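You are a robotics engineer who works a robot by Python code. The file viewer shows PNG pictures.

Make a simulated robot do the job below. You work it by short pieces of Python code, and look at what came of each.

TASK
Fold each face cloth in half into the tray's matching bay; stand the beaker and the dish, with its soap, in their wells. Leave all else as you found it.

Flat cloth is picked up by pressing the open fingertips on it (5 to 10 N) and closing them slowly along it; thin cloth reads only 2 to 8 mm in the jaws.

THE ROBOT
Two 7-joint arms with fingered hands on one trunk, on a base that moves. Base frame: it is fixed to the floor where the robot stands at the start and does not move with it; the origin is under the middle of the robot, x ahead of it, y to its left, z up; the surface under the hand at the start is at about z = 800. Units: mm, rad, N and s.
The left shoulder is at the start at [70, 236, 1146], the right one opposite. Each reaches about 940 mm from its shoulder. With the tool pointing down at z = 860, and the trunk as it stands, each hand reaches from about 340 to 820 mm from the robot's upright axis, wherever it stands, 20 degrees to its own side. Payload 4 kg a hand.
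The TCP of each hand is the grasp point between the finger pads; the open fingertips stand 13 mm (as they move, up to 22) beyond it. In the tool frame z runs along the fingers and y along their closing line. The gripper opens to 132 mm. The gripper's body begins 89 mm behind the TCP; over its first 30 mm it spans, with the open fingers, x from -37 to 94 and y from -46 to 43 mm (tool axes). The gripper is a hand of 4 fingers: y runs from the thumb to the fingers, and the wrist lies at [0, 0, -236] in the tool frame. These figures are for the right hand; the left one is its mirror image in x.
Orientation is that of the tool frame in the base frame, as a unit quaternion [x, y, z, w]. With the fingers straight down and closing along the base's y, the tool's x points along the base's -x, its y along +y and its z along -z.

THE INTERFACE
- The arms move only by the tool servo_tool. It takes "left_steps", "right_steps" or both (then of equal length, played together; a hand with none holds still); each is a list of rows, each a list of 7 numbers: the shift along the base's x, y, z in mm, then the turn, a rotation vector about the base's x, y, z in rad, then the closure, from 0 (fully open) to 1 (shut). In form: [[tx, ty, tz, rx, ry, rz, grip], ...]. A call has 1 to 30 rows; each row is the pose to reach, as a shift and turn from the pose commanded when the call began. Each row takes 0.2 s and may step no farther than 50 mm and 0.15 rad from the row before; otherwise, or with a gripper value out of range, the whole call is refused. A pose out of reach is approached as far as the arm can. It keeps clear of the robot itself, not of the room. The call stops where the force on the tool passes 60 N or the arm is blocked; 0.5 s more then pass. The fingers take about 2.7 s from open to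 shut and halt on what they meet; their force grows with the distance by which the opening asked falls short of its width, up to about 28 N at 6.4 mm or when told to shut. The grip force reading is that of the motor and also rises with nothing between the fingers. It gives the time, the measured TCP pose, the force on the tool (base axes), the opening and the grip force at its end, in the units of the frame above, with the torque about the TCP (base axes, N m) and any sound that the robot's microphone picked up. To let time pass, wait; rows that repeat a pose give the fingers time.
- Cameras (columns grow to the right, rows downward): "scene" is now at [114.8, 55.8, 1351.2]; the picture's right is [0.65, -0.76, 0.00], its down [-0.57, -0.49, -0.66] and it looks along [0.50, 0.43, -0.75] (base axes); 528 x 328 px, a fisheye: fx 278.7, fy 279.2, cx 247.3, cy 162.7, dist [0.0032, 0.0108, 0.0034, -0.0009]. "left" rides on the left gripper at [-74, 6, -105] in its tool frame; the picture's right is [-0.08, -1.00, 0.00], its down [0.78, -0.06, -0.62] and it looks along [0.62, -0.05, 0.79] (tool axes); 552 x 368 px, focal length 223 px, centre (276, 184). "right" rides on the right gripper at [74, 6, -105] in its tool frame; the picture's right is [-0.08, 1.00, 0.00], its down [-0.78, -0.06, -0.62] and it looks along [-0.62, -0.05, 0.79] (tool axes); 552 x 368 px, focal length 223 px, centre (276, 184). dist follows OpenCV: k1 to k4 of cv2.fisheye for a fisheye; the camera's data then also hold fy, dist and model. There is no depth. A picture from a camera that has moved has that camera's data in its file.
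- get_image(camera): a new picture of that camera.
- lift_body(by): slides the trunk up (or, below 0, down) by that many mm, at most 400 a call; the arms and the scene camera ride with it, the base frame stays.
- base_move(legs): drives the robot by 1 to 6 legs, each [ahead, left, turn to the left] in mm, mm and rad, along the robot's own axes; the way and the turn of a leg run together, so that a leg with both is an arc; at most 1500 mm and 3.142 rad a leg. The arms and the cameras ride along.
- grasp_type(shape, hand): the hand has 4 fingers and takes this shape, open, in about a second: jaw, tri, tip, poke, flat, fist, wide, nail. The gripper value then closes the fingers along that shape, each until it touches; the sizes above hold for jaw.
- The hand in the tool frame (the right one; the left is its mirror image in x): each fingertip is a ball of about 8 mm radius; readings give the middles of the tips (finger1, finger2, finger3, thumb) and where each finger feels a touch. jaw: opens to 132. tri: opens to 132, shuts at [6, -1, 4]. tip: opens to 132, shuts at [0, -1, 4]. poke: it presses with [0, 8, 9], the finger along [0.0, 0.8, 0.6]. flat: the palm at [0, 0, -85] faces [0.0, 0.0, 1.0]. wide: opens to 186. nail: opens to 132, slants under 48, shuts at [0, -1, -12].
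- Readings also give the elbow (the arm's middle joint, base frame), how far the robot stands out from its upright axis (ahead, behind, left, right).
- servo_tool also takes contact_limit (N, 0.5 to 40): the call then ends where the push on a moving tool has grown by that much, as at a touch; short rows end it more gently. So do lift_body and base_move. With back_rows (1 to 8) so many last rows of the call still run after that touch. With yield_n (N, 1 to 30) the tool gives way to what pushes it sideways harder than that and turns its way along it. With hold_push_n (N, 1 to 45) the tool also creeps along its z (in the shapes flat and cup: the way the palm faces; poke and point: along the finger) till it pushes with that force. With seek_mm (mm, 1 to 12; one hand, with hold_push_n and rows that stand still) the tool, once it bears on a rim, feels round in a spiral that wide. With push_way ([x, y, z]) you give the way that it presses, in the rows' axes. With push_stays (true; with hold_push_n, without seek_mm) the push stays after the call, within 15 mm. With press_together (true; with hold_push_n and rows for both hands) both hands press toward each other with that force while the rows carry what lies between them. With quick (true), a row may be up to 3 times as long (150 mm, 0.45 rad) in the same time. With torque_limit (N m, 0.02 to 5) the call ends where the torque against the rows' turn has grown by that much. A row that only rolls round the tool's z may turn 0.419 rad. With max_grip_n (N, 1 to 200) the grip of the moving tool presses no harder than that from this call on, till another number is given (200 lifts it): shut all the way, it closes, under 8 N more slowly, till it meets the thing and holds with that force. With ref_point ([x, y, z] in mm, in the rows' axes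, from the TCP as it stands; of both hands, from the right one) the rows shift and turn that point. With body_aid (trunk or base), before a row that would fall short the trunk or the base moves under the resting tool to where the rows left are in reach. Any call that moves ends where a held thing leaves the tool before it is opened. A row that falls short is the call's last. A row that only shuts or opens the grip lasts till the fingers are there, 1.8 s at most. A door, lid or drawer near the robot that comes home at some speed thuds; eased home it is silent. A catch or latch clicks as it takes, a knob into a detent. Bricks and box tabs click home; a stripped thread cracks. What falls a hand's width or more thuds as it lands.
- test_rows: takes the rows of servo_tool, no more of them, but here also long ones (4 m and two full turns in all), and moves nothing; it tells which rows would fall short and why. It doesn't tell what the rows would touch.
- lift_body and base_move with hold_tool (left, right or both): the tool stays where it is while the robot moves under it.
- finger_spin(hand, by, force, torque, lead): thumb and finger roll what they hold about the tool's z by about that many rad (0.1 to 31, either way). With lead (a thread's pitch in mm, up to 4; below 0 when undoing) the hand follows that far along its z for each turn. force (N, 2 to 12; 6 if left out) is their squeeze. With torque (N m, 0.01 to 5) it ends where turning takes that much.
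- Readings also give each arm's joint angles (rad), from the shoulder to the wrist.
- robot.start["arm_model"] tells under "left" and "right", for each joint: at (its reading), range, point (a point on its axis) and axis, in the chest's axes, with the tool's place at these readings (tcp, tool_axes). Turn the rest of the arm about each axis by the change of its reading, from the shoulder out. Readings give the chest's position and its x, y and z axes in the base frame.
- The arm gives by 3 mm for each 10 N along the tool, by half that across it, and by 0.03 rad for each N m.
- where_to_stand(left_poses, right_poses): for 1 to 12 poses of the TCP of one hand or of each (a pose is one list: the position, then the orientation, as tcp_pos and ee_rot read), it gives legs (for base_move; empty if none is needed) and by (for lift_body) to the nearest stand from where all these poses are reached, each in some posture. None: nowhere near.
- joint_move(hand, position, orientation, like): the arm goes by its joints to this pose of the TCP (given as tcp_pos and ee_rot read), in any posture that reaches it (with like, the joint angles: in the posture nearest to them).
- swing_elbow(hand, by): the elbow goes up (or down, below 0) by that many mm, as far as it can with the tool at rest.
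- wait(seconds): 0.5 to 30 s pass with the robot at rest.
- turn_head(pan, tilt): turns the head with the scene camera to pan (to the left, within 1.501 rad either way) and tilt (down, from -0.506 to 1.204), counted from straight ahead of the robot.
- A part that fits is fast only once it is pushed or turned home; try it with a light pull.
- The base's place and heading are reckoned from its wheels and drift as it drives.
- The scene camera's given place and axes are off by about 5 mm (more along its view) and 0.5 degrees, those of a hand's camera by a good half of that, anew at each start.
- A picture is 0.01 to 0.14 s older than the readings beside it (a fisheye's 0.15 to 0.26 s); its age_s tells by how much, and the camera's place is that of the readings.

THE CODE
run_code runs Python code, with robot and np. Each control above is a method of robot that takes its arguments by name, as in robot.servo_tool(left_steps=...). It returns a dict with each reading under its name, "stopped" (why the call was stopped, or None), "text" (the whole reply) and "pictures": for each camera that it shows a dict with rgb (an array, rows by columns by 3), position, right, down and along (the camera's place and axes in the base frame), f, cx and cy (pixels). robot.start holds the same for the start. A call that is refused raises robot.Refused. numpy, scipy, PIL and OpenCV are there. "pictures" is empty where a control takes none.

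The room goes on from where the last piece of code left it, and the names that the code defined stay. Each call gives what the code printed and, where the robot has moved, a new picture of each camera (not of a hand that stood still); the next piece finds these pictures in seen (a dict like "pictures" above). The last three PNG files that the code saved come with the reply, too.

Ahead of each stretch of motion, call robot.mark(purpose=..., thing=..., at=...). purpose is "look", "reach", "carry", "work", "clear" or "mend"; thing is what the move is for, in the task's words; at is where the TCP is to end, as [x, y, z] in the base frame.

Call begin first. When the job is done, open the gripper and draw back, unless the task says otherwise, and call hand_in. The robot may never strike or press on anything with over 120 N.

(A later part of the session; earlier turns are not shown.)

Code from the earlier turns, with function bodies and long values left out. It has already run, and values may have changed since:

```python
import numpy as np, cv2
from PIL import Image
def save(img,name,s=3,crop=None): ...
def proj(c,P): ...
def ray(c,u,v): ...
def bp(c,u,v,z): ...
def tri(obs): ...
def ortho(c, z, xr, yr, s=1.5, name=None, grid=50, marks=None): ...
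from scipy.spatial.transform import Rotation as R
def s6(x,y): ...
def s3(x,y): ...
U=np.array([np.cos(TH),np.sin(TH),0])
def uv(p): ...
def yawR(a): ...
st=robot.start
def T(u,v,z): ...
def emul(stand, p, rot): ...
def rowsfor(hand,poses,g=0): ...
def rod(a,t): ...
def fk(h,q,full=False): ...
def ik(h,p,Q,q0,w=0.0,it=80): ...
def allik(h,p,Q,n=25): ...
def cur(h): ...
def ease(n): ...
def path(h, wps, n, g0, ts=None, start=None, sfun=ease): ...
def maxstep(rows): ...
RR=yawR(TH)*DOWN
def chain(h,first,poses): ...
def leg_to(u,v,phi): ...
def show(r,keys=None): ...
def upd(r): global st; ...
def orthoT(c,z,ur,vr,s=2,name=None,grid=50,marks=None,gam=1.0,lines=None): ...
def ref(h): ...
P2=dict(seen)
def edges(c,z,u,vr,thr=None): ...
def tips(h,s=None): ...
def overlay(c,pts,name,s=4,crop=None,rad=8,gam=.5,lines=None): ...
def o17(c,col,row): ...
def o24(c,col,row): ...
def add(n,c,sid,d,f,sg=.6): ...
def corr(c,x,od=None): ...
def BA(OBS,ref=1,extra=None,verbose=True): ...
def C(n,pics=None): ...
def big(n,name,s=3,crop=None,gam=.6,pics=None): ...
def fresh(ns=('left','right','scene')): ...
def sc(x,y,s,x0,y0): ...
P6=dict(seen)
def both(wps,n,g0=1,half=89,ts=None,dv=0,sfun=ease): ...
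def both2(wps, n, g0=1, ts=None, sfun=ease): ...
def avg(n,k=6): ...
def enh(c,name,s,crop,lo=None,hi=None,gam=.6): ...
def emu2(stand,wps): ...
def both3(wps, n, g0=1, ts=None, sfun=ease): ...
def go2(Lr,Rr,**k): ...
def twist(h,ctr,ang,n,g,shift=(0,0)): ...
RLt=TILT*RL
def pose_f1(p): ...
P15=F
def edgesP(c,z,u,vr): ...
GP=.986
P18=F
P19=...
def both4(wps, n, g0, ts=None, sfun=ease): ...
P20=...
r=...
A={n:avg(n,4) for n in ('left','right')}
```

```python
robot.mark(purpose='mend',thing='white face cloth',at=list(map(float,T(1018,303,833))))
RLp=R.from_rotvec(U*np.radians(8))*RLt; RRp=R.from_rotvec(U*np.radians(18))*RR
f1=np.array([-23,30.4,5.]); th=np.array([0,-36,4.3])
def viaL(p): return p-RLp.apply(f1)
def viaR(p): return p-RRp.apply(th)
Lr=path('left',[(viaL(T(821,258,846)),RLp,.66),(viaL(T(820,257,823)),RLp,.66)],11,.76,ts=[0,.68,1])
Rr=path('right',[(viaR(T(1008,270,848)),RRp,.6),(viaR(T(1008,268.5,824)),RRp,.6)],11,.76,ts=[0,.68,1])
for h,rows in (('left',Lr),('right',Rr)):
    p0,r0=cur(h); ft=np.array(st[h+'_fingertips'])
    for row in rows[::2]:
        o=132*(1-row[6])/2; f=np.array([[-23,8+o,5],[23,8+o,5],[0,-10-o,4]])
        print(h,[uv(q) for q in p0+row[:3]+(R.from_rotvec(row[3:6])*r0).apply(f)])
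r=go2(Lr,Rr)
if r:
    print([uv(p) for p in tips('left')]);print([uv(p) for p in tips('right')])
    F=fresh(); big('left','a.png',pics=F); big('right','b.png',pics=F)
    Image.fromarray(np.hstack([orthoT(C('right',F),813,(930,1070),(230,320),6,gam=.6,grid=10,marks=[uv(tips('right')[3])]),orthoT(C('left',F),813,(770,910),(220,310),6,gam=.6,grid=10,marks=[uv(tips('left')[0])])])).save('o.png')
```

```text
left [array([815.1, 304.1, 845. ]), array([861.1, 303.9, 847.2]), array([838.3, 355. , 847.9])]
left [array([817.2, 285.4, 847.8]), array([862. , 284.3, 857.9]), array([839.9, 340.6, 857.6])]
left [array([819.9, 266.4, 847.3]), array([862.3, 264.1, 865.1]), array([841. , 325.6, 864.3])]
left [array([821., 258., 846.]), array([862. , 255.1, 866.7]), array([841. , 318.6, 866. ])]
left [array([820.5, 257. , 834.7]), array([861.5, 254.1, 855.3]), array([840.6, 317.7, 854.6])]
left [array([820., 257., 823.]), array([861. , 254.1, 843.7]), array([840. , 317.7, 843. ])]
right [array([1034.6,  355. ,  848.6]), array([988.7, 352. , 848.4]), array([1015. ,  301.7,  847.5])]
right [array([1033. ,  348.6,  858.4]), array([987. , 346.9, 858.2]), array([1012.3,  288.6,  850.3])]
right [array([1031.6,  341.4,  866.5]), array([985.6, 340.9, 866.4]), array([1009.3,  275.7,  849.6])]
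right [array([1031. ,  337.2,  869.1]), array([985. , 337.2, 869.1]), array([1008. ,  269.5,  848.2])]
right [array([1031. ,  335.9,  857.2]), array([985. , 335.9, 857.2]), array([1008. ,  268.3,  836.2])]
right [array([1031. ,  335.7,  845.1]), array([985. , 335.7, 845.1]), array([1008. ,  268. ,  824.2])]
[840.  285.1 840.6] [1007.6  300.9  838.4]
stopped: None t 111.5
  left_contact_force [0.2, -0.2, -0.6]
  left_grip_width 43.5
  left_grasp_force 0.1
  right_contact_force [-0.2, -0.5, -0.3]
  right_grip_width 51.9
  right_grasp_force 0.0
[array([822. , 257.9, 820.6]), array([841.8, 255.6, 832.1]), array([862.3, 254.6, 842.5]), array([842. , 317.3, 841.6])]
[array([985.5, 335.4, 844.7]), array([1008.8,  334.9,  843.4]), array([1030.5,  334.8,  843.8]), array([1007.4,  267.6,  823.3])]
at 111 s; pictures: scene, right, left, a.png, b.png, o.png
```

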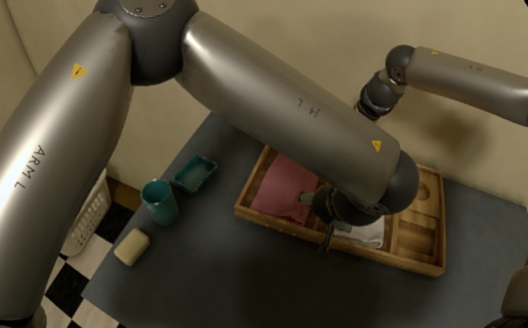

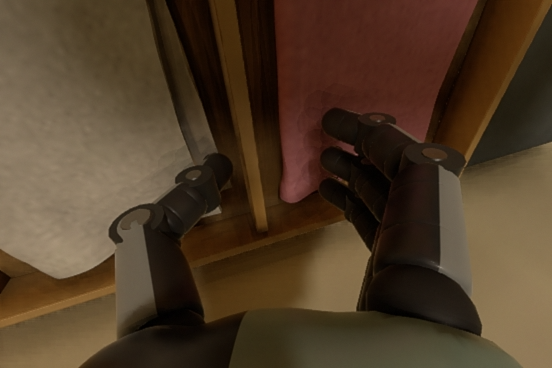

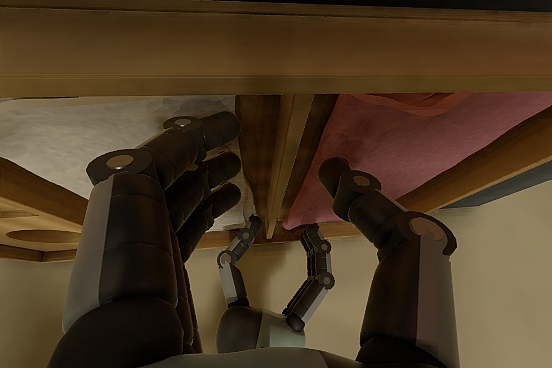

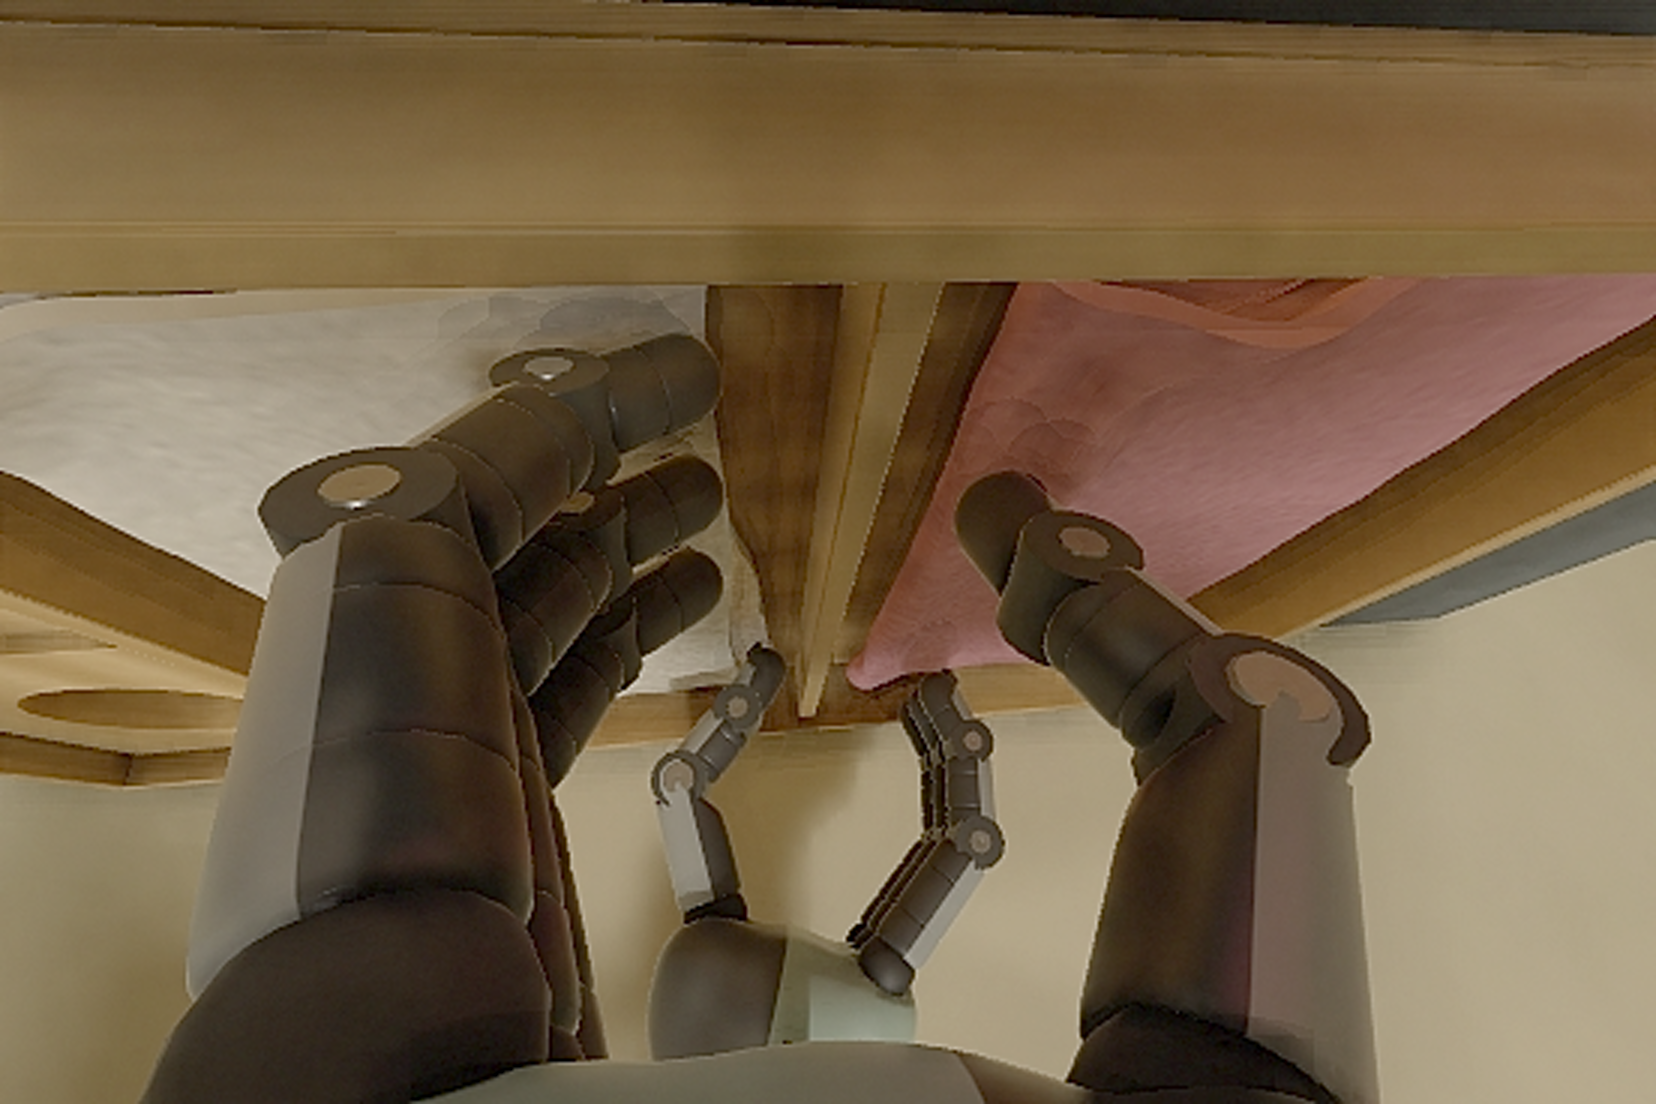

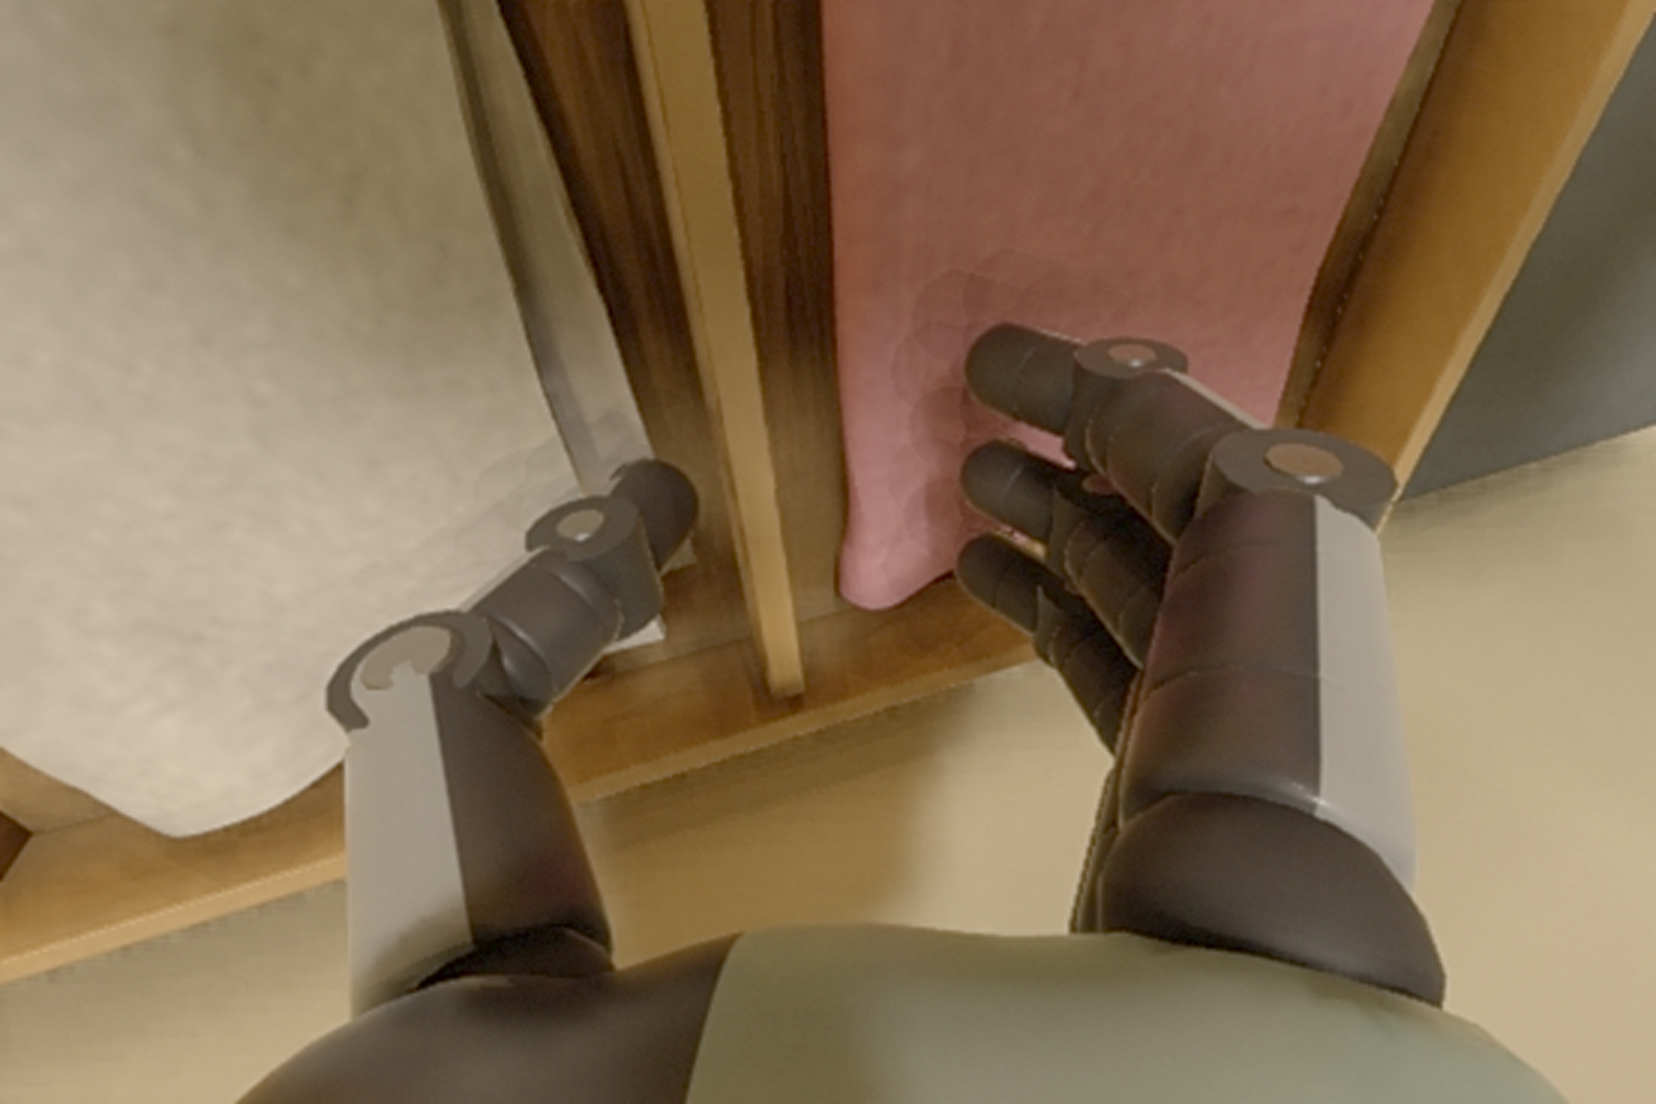

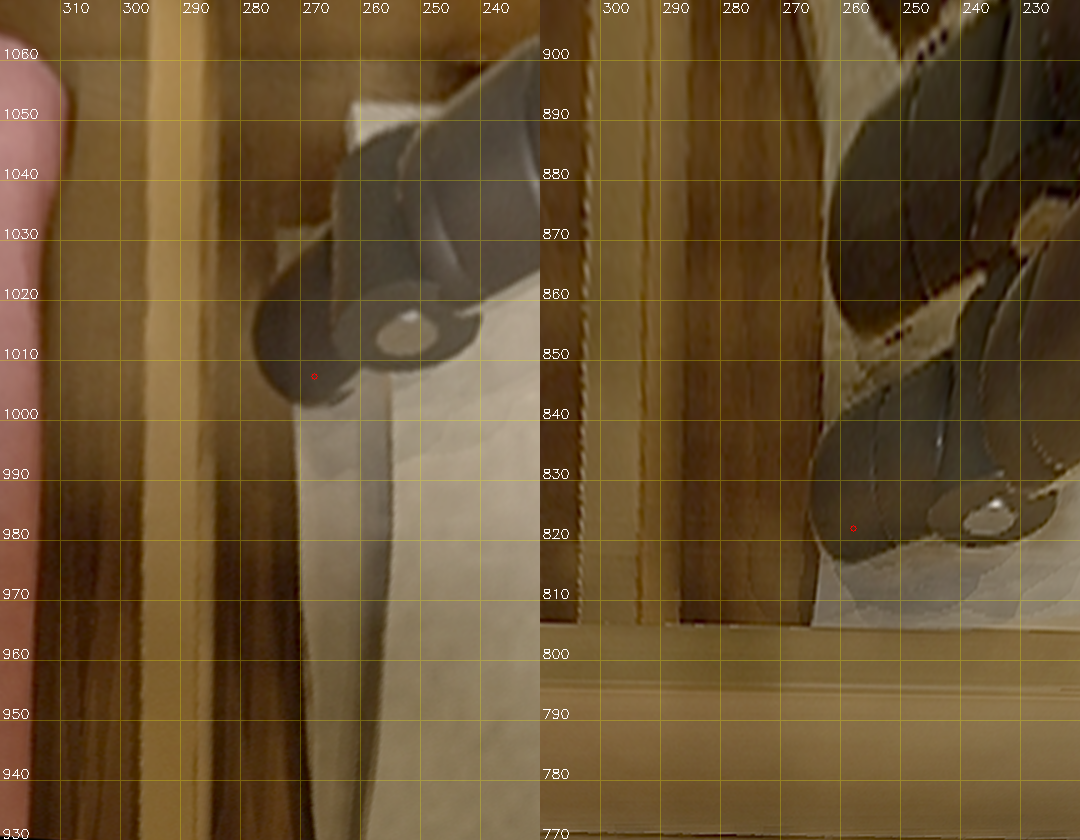

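```python
def rw(p,g): return [*map(float,p),0,0,0,g]
Lr=[rw(T(0,2,0),.66)]*7+[rw(T(-1*s,2-1*s,0),.66) for s in ease(7)]
Rr=[rw(T(0,0,0),.6)]*7+[rw(T(13*s,-3*s,0),.6) for s in ease(7)]
r=upd(robot.servo_tool(left_steps=Lr,right_steps=Rr,hold_push_n=2.5,push_way=[0,0,-1])); show(r,['contact'])
print(uv(tips('left')[0]),uv(tips('right')[3]))
F=fresh(); big('left','a.png',pics=F); big('right','b.png',pics=F)
Image.fromarray(np.hstack([orthoT(C('right',F),813,(930,1070),(230,320),6,gam=.6,grid=10,marks=[uv(tips('right')[3])]),orthoT(C('left',F),813,(770,910),(220,310),6,gam=.6,grid=10,marks=[uv(tips('left')[0])])])).save('o.png')
```

```text
stopped: None t 114.8
  left_contact_force [0.9, 0.9, 3.5]
  right_contact_force [-1.2, -0.6, 1.4]
[820.7 256.6 819.4] [1020.5  263.8  821.5]
at 115 s; pictures: scene, right, left, a.png, b.png, o.png
```

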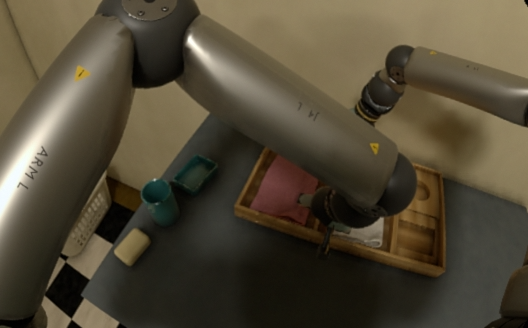

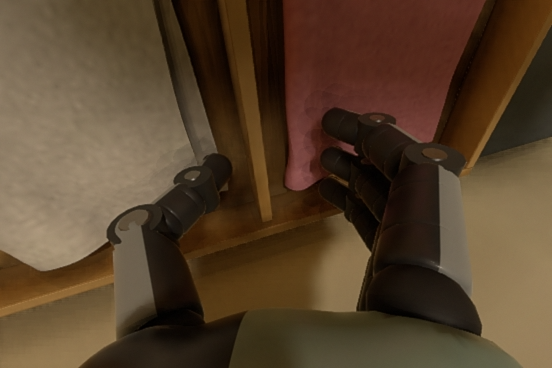

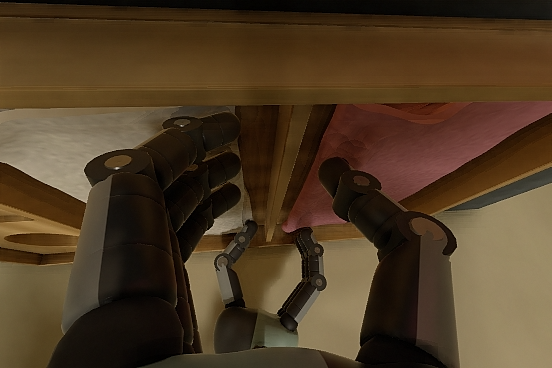

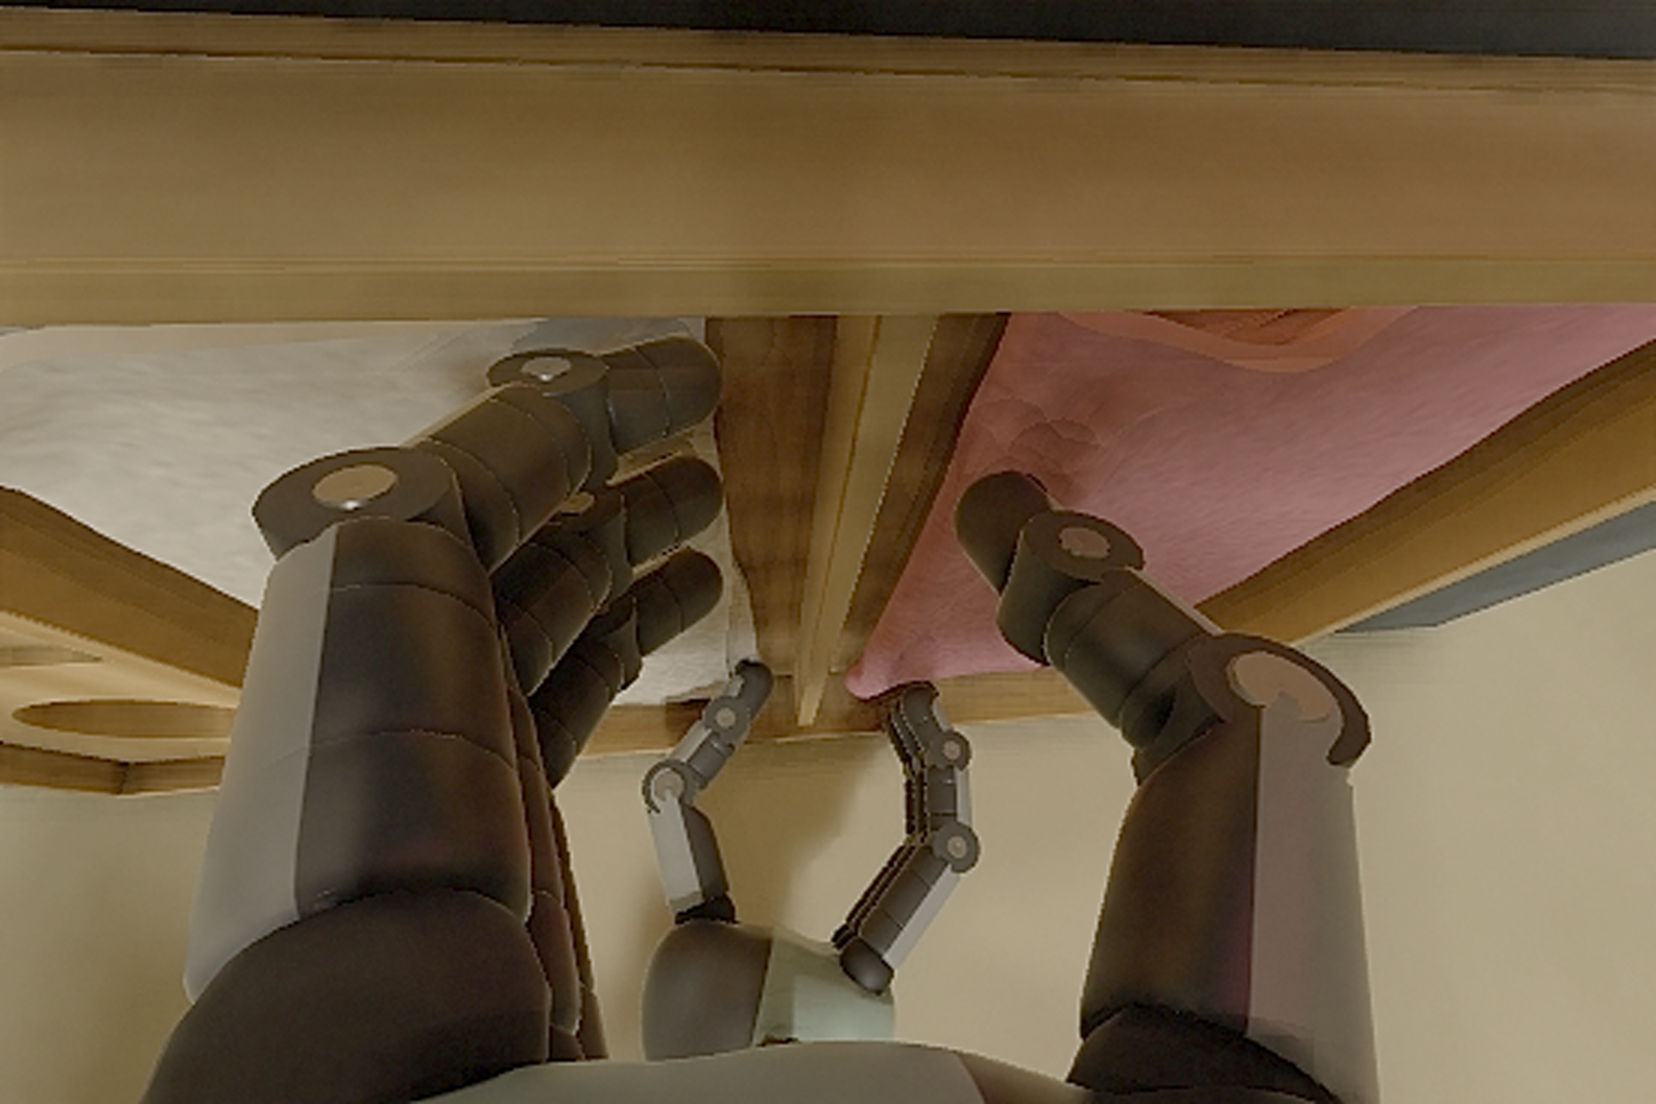

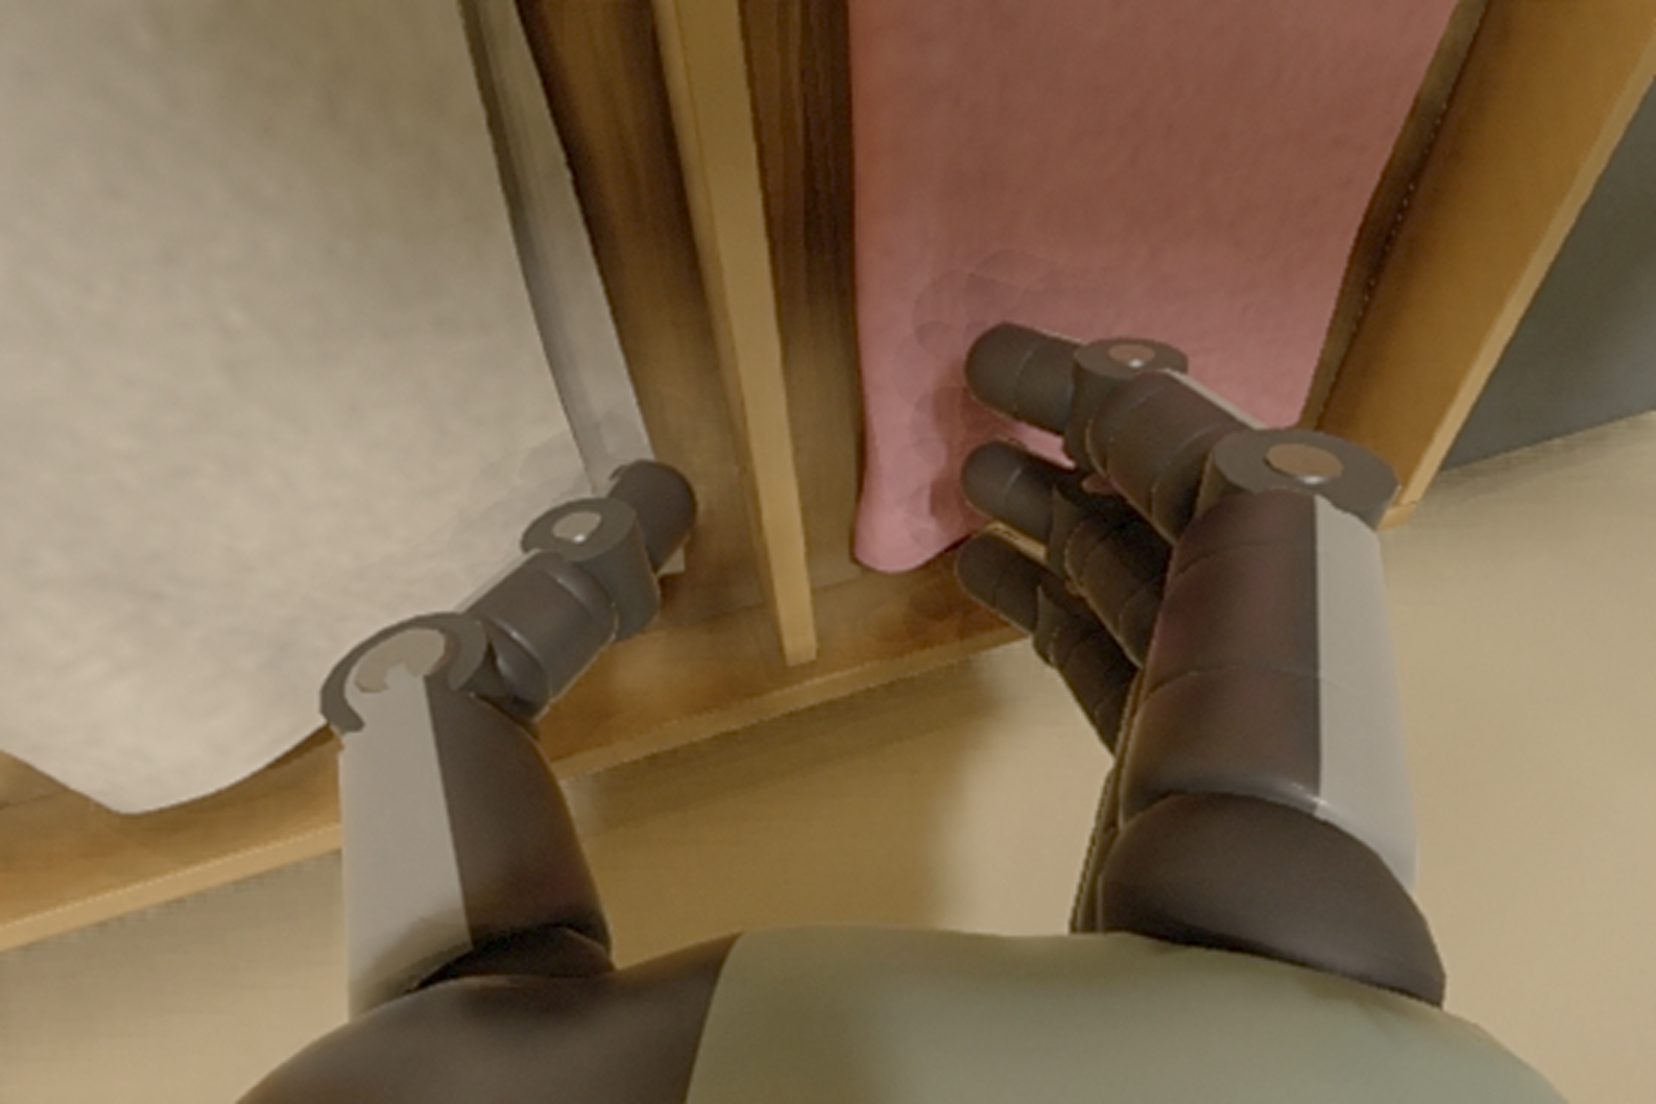

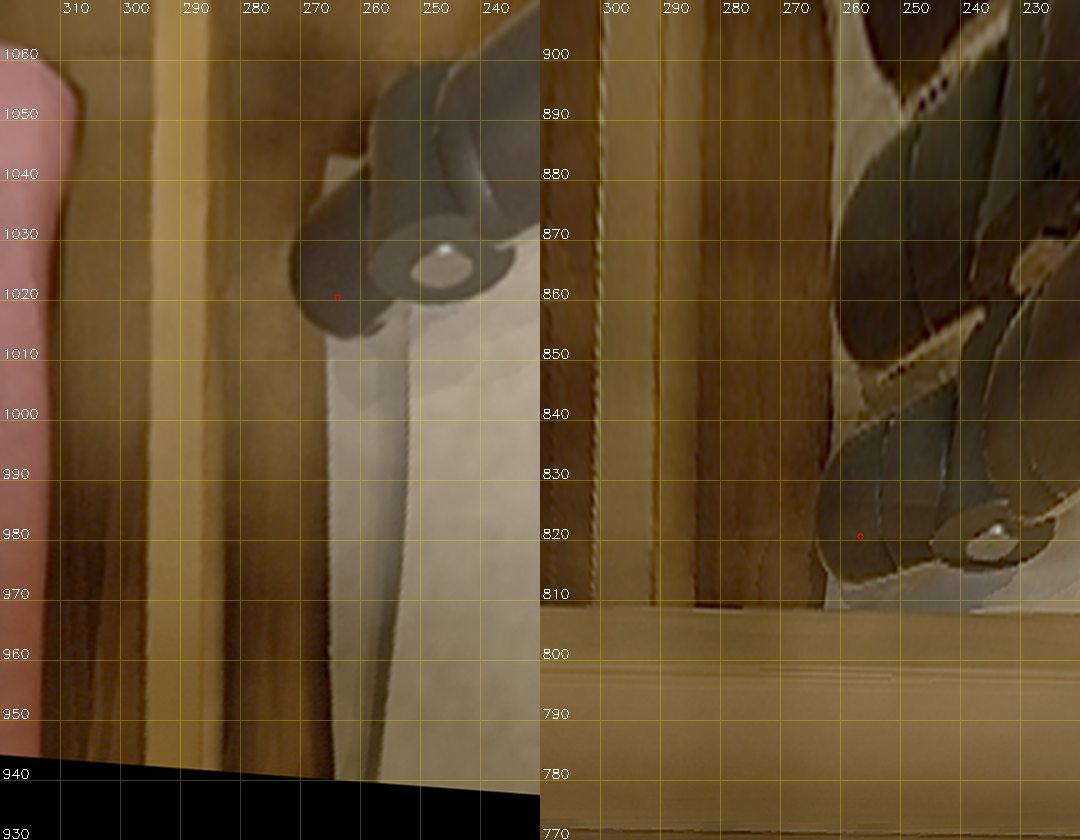

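```python
big('right','a.png',7,(405,5,552,145),pics=P19,gam=.7)
big('left','b.png',7,(380,50,552,200),pics=P20,gam=.6)
big('left','c.png',6,(370,0,552,260),pics=P19,gam=.6)
```

```text
at 115 s; pictures: a.png, b.png, c.png
```

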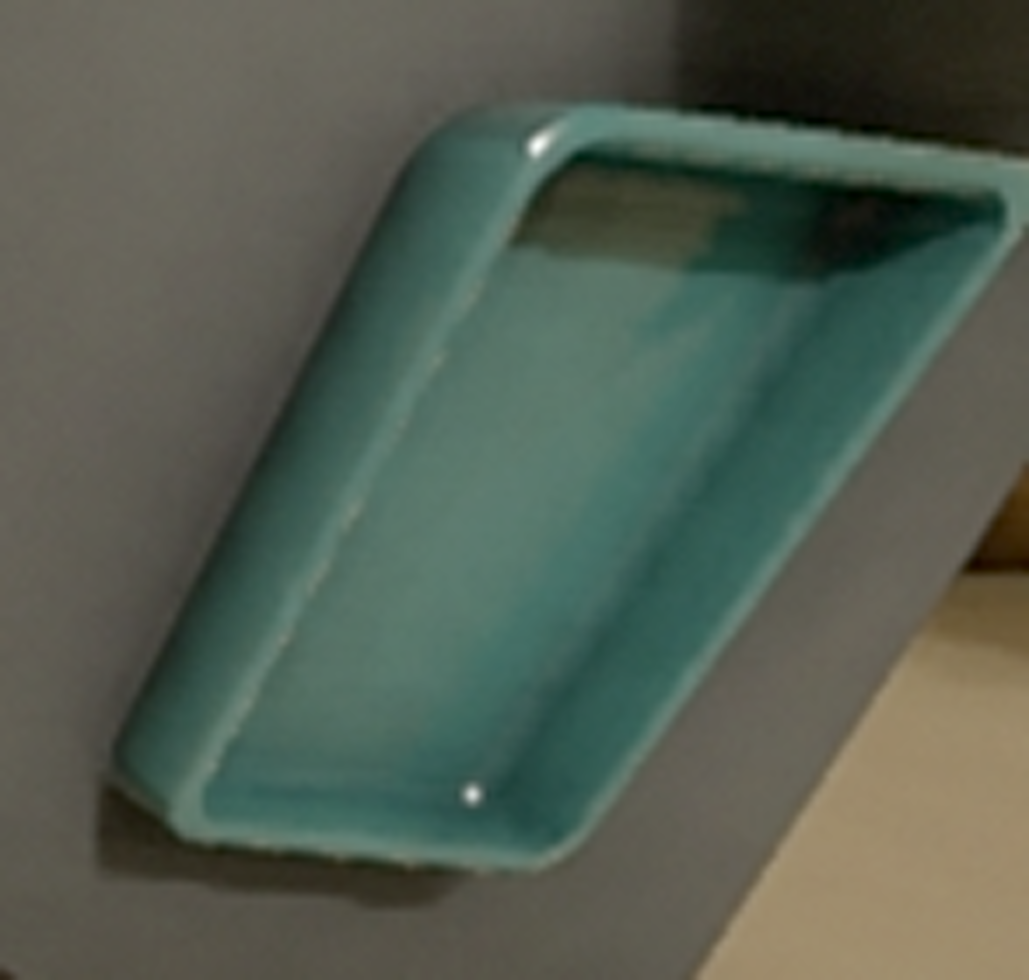

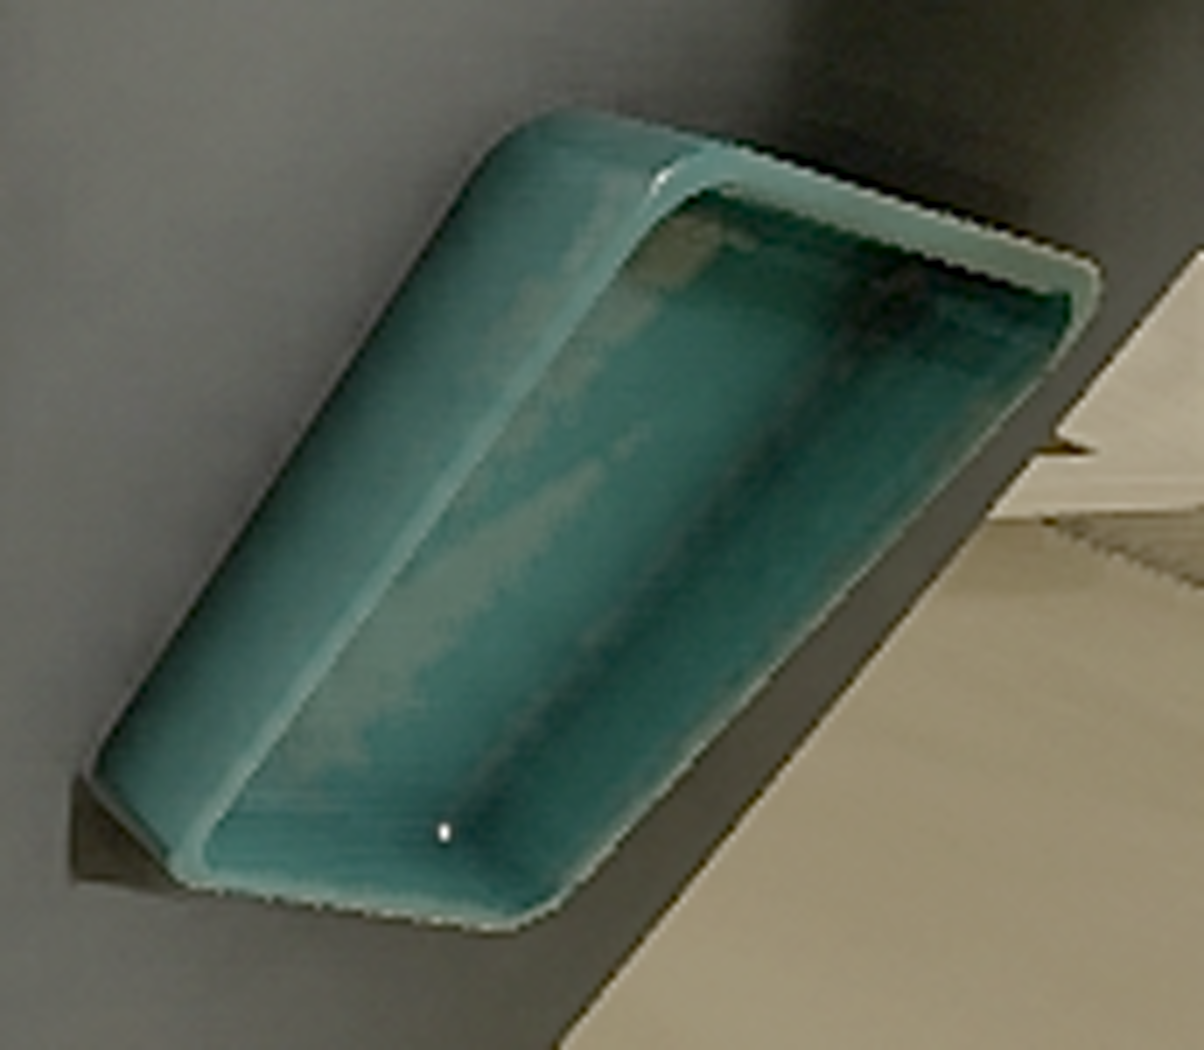

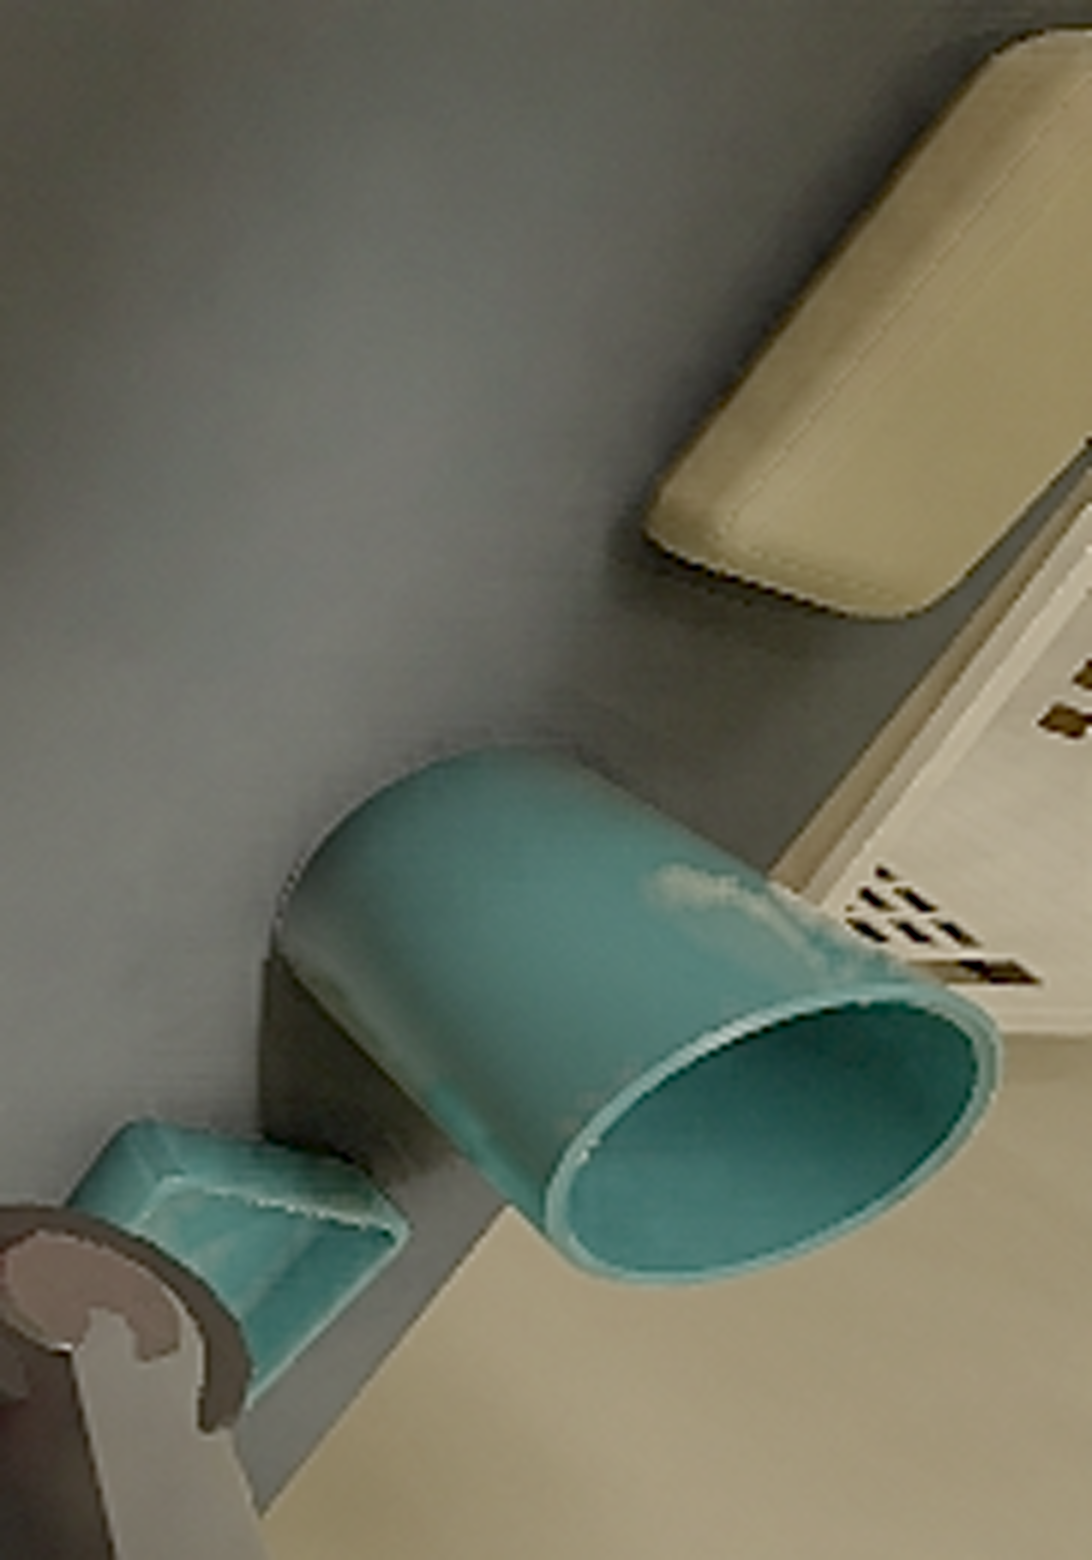

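```python
big('right','a.png',7,(50,0,260,215),pics=P6,gam=.6)
big('right','b.png',8,(170,195,330,320),pics=P2,gam=.6)
big('left','c.png',10,(360,120,470,210),pics=P18,gam=.7)
```

```text
at 115 s; pictures: a.png, b.png, c.png
```

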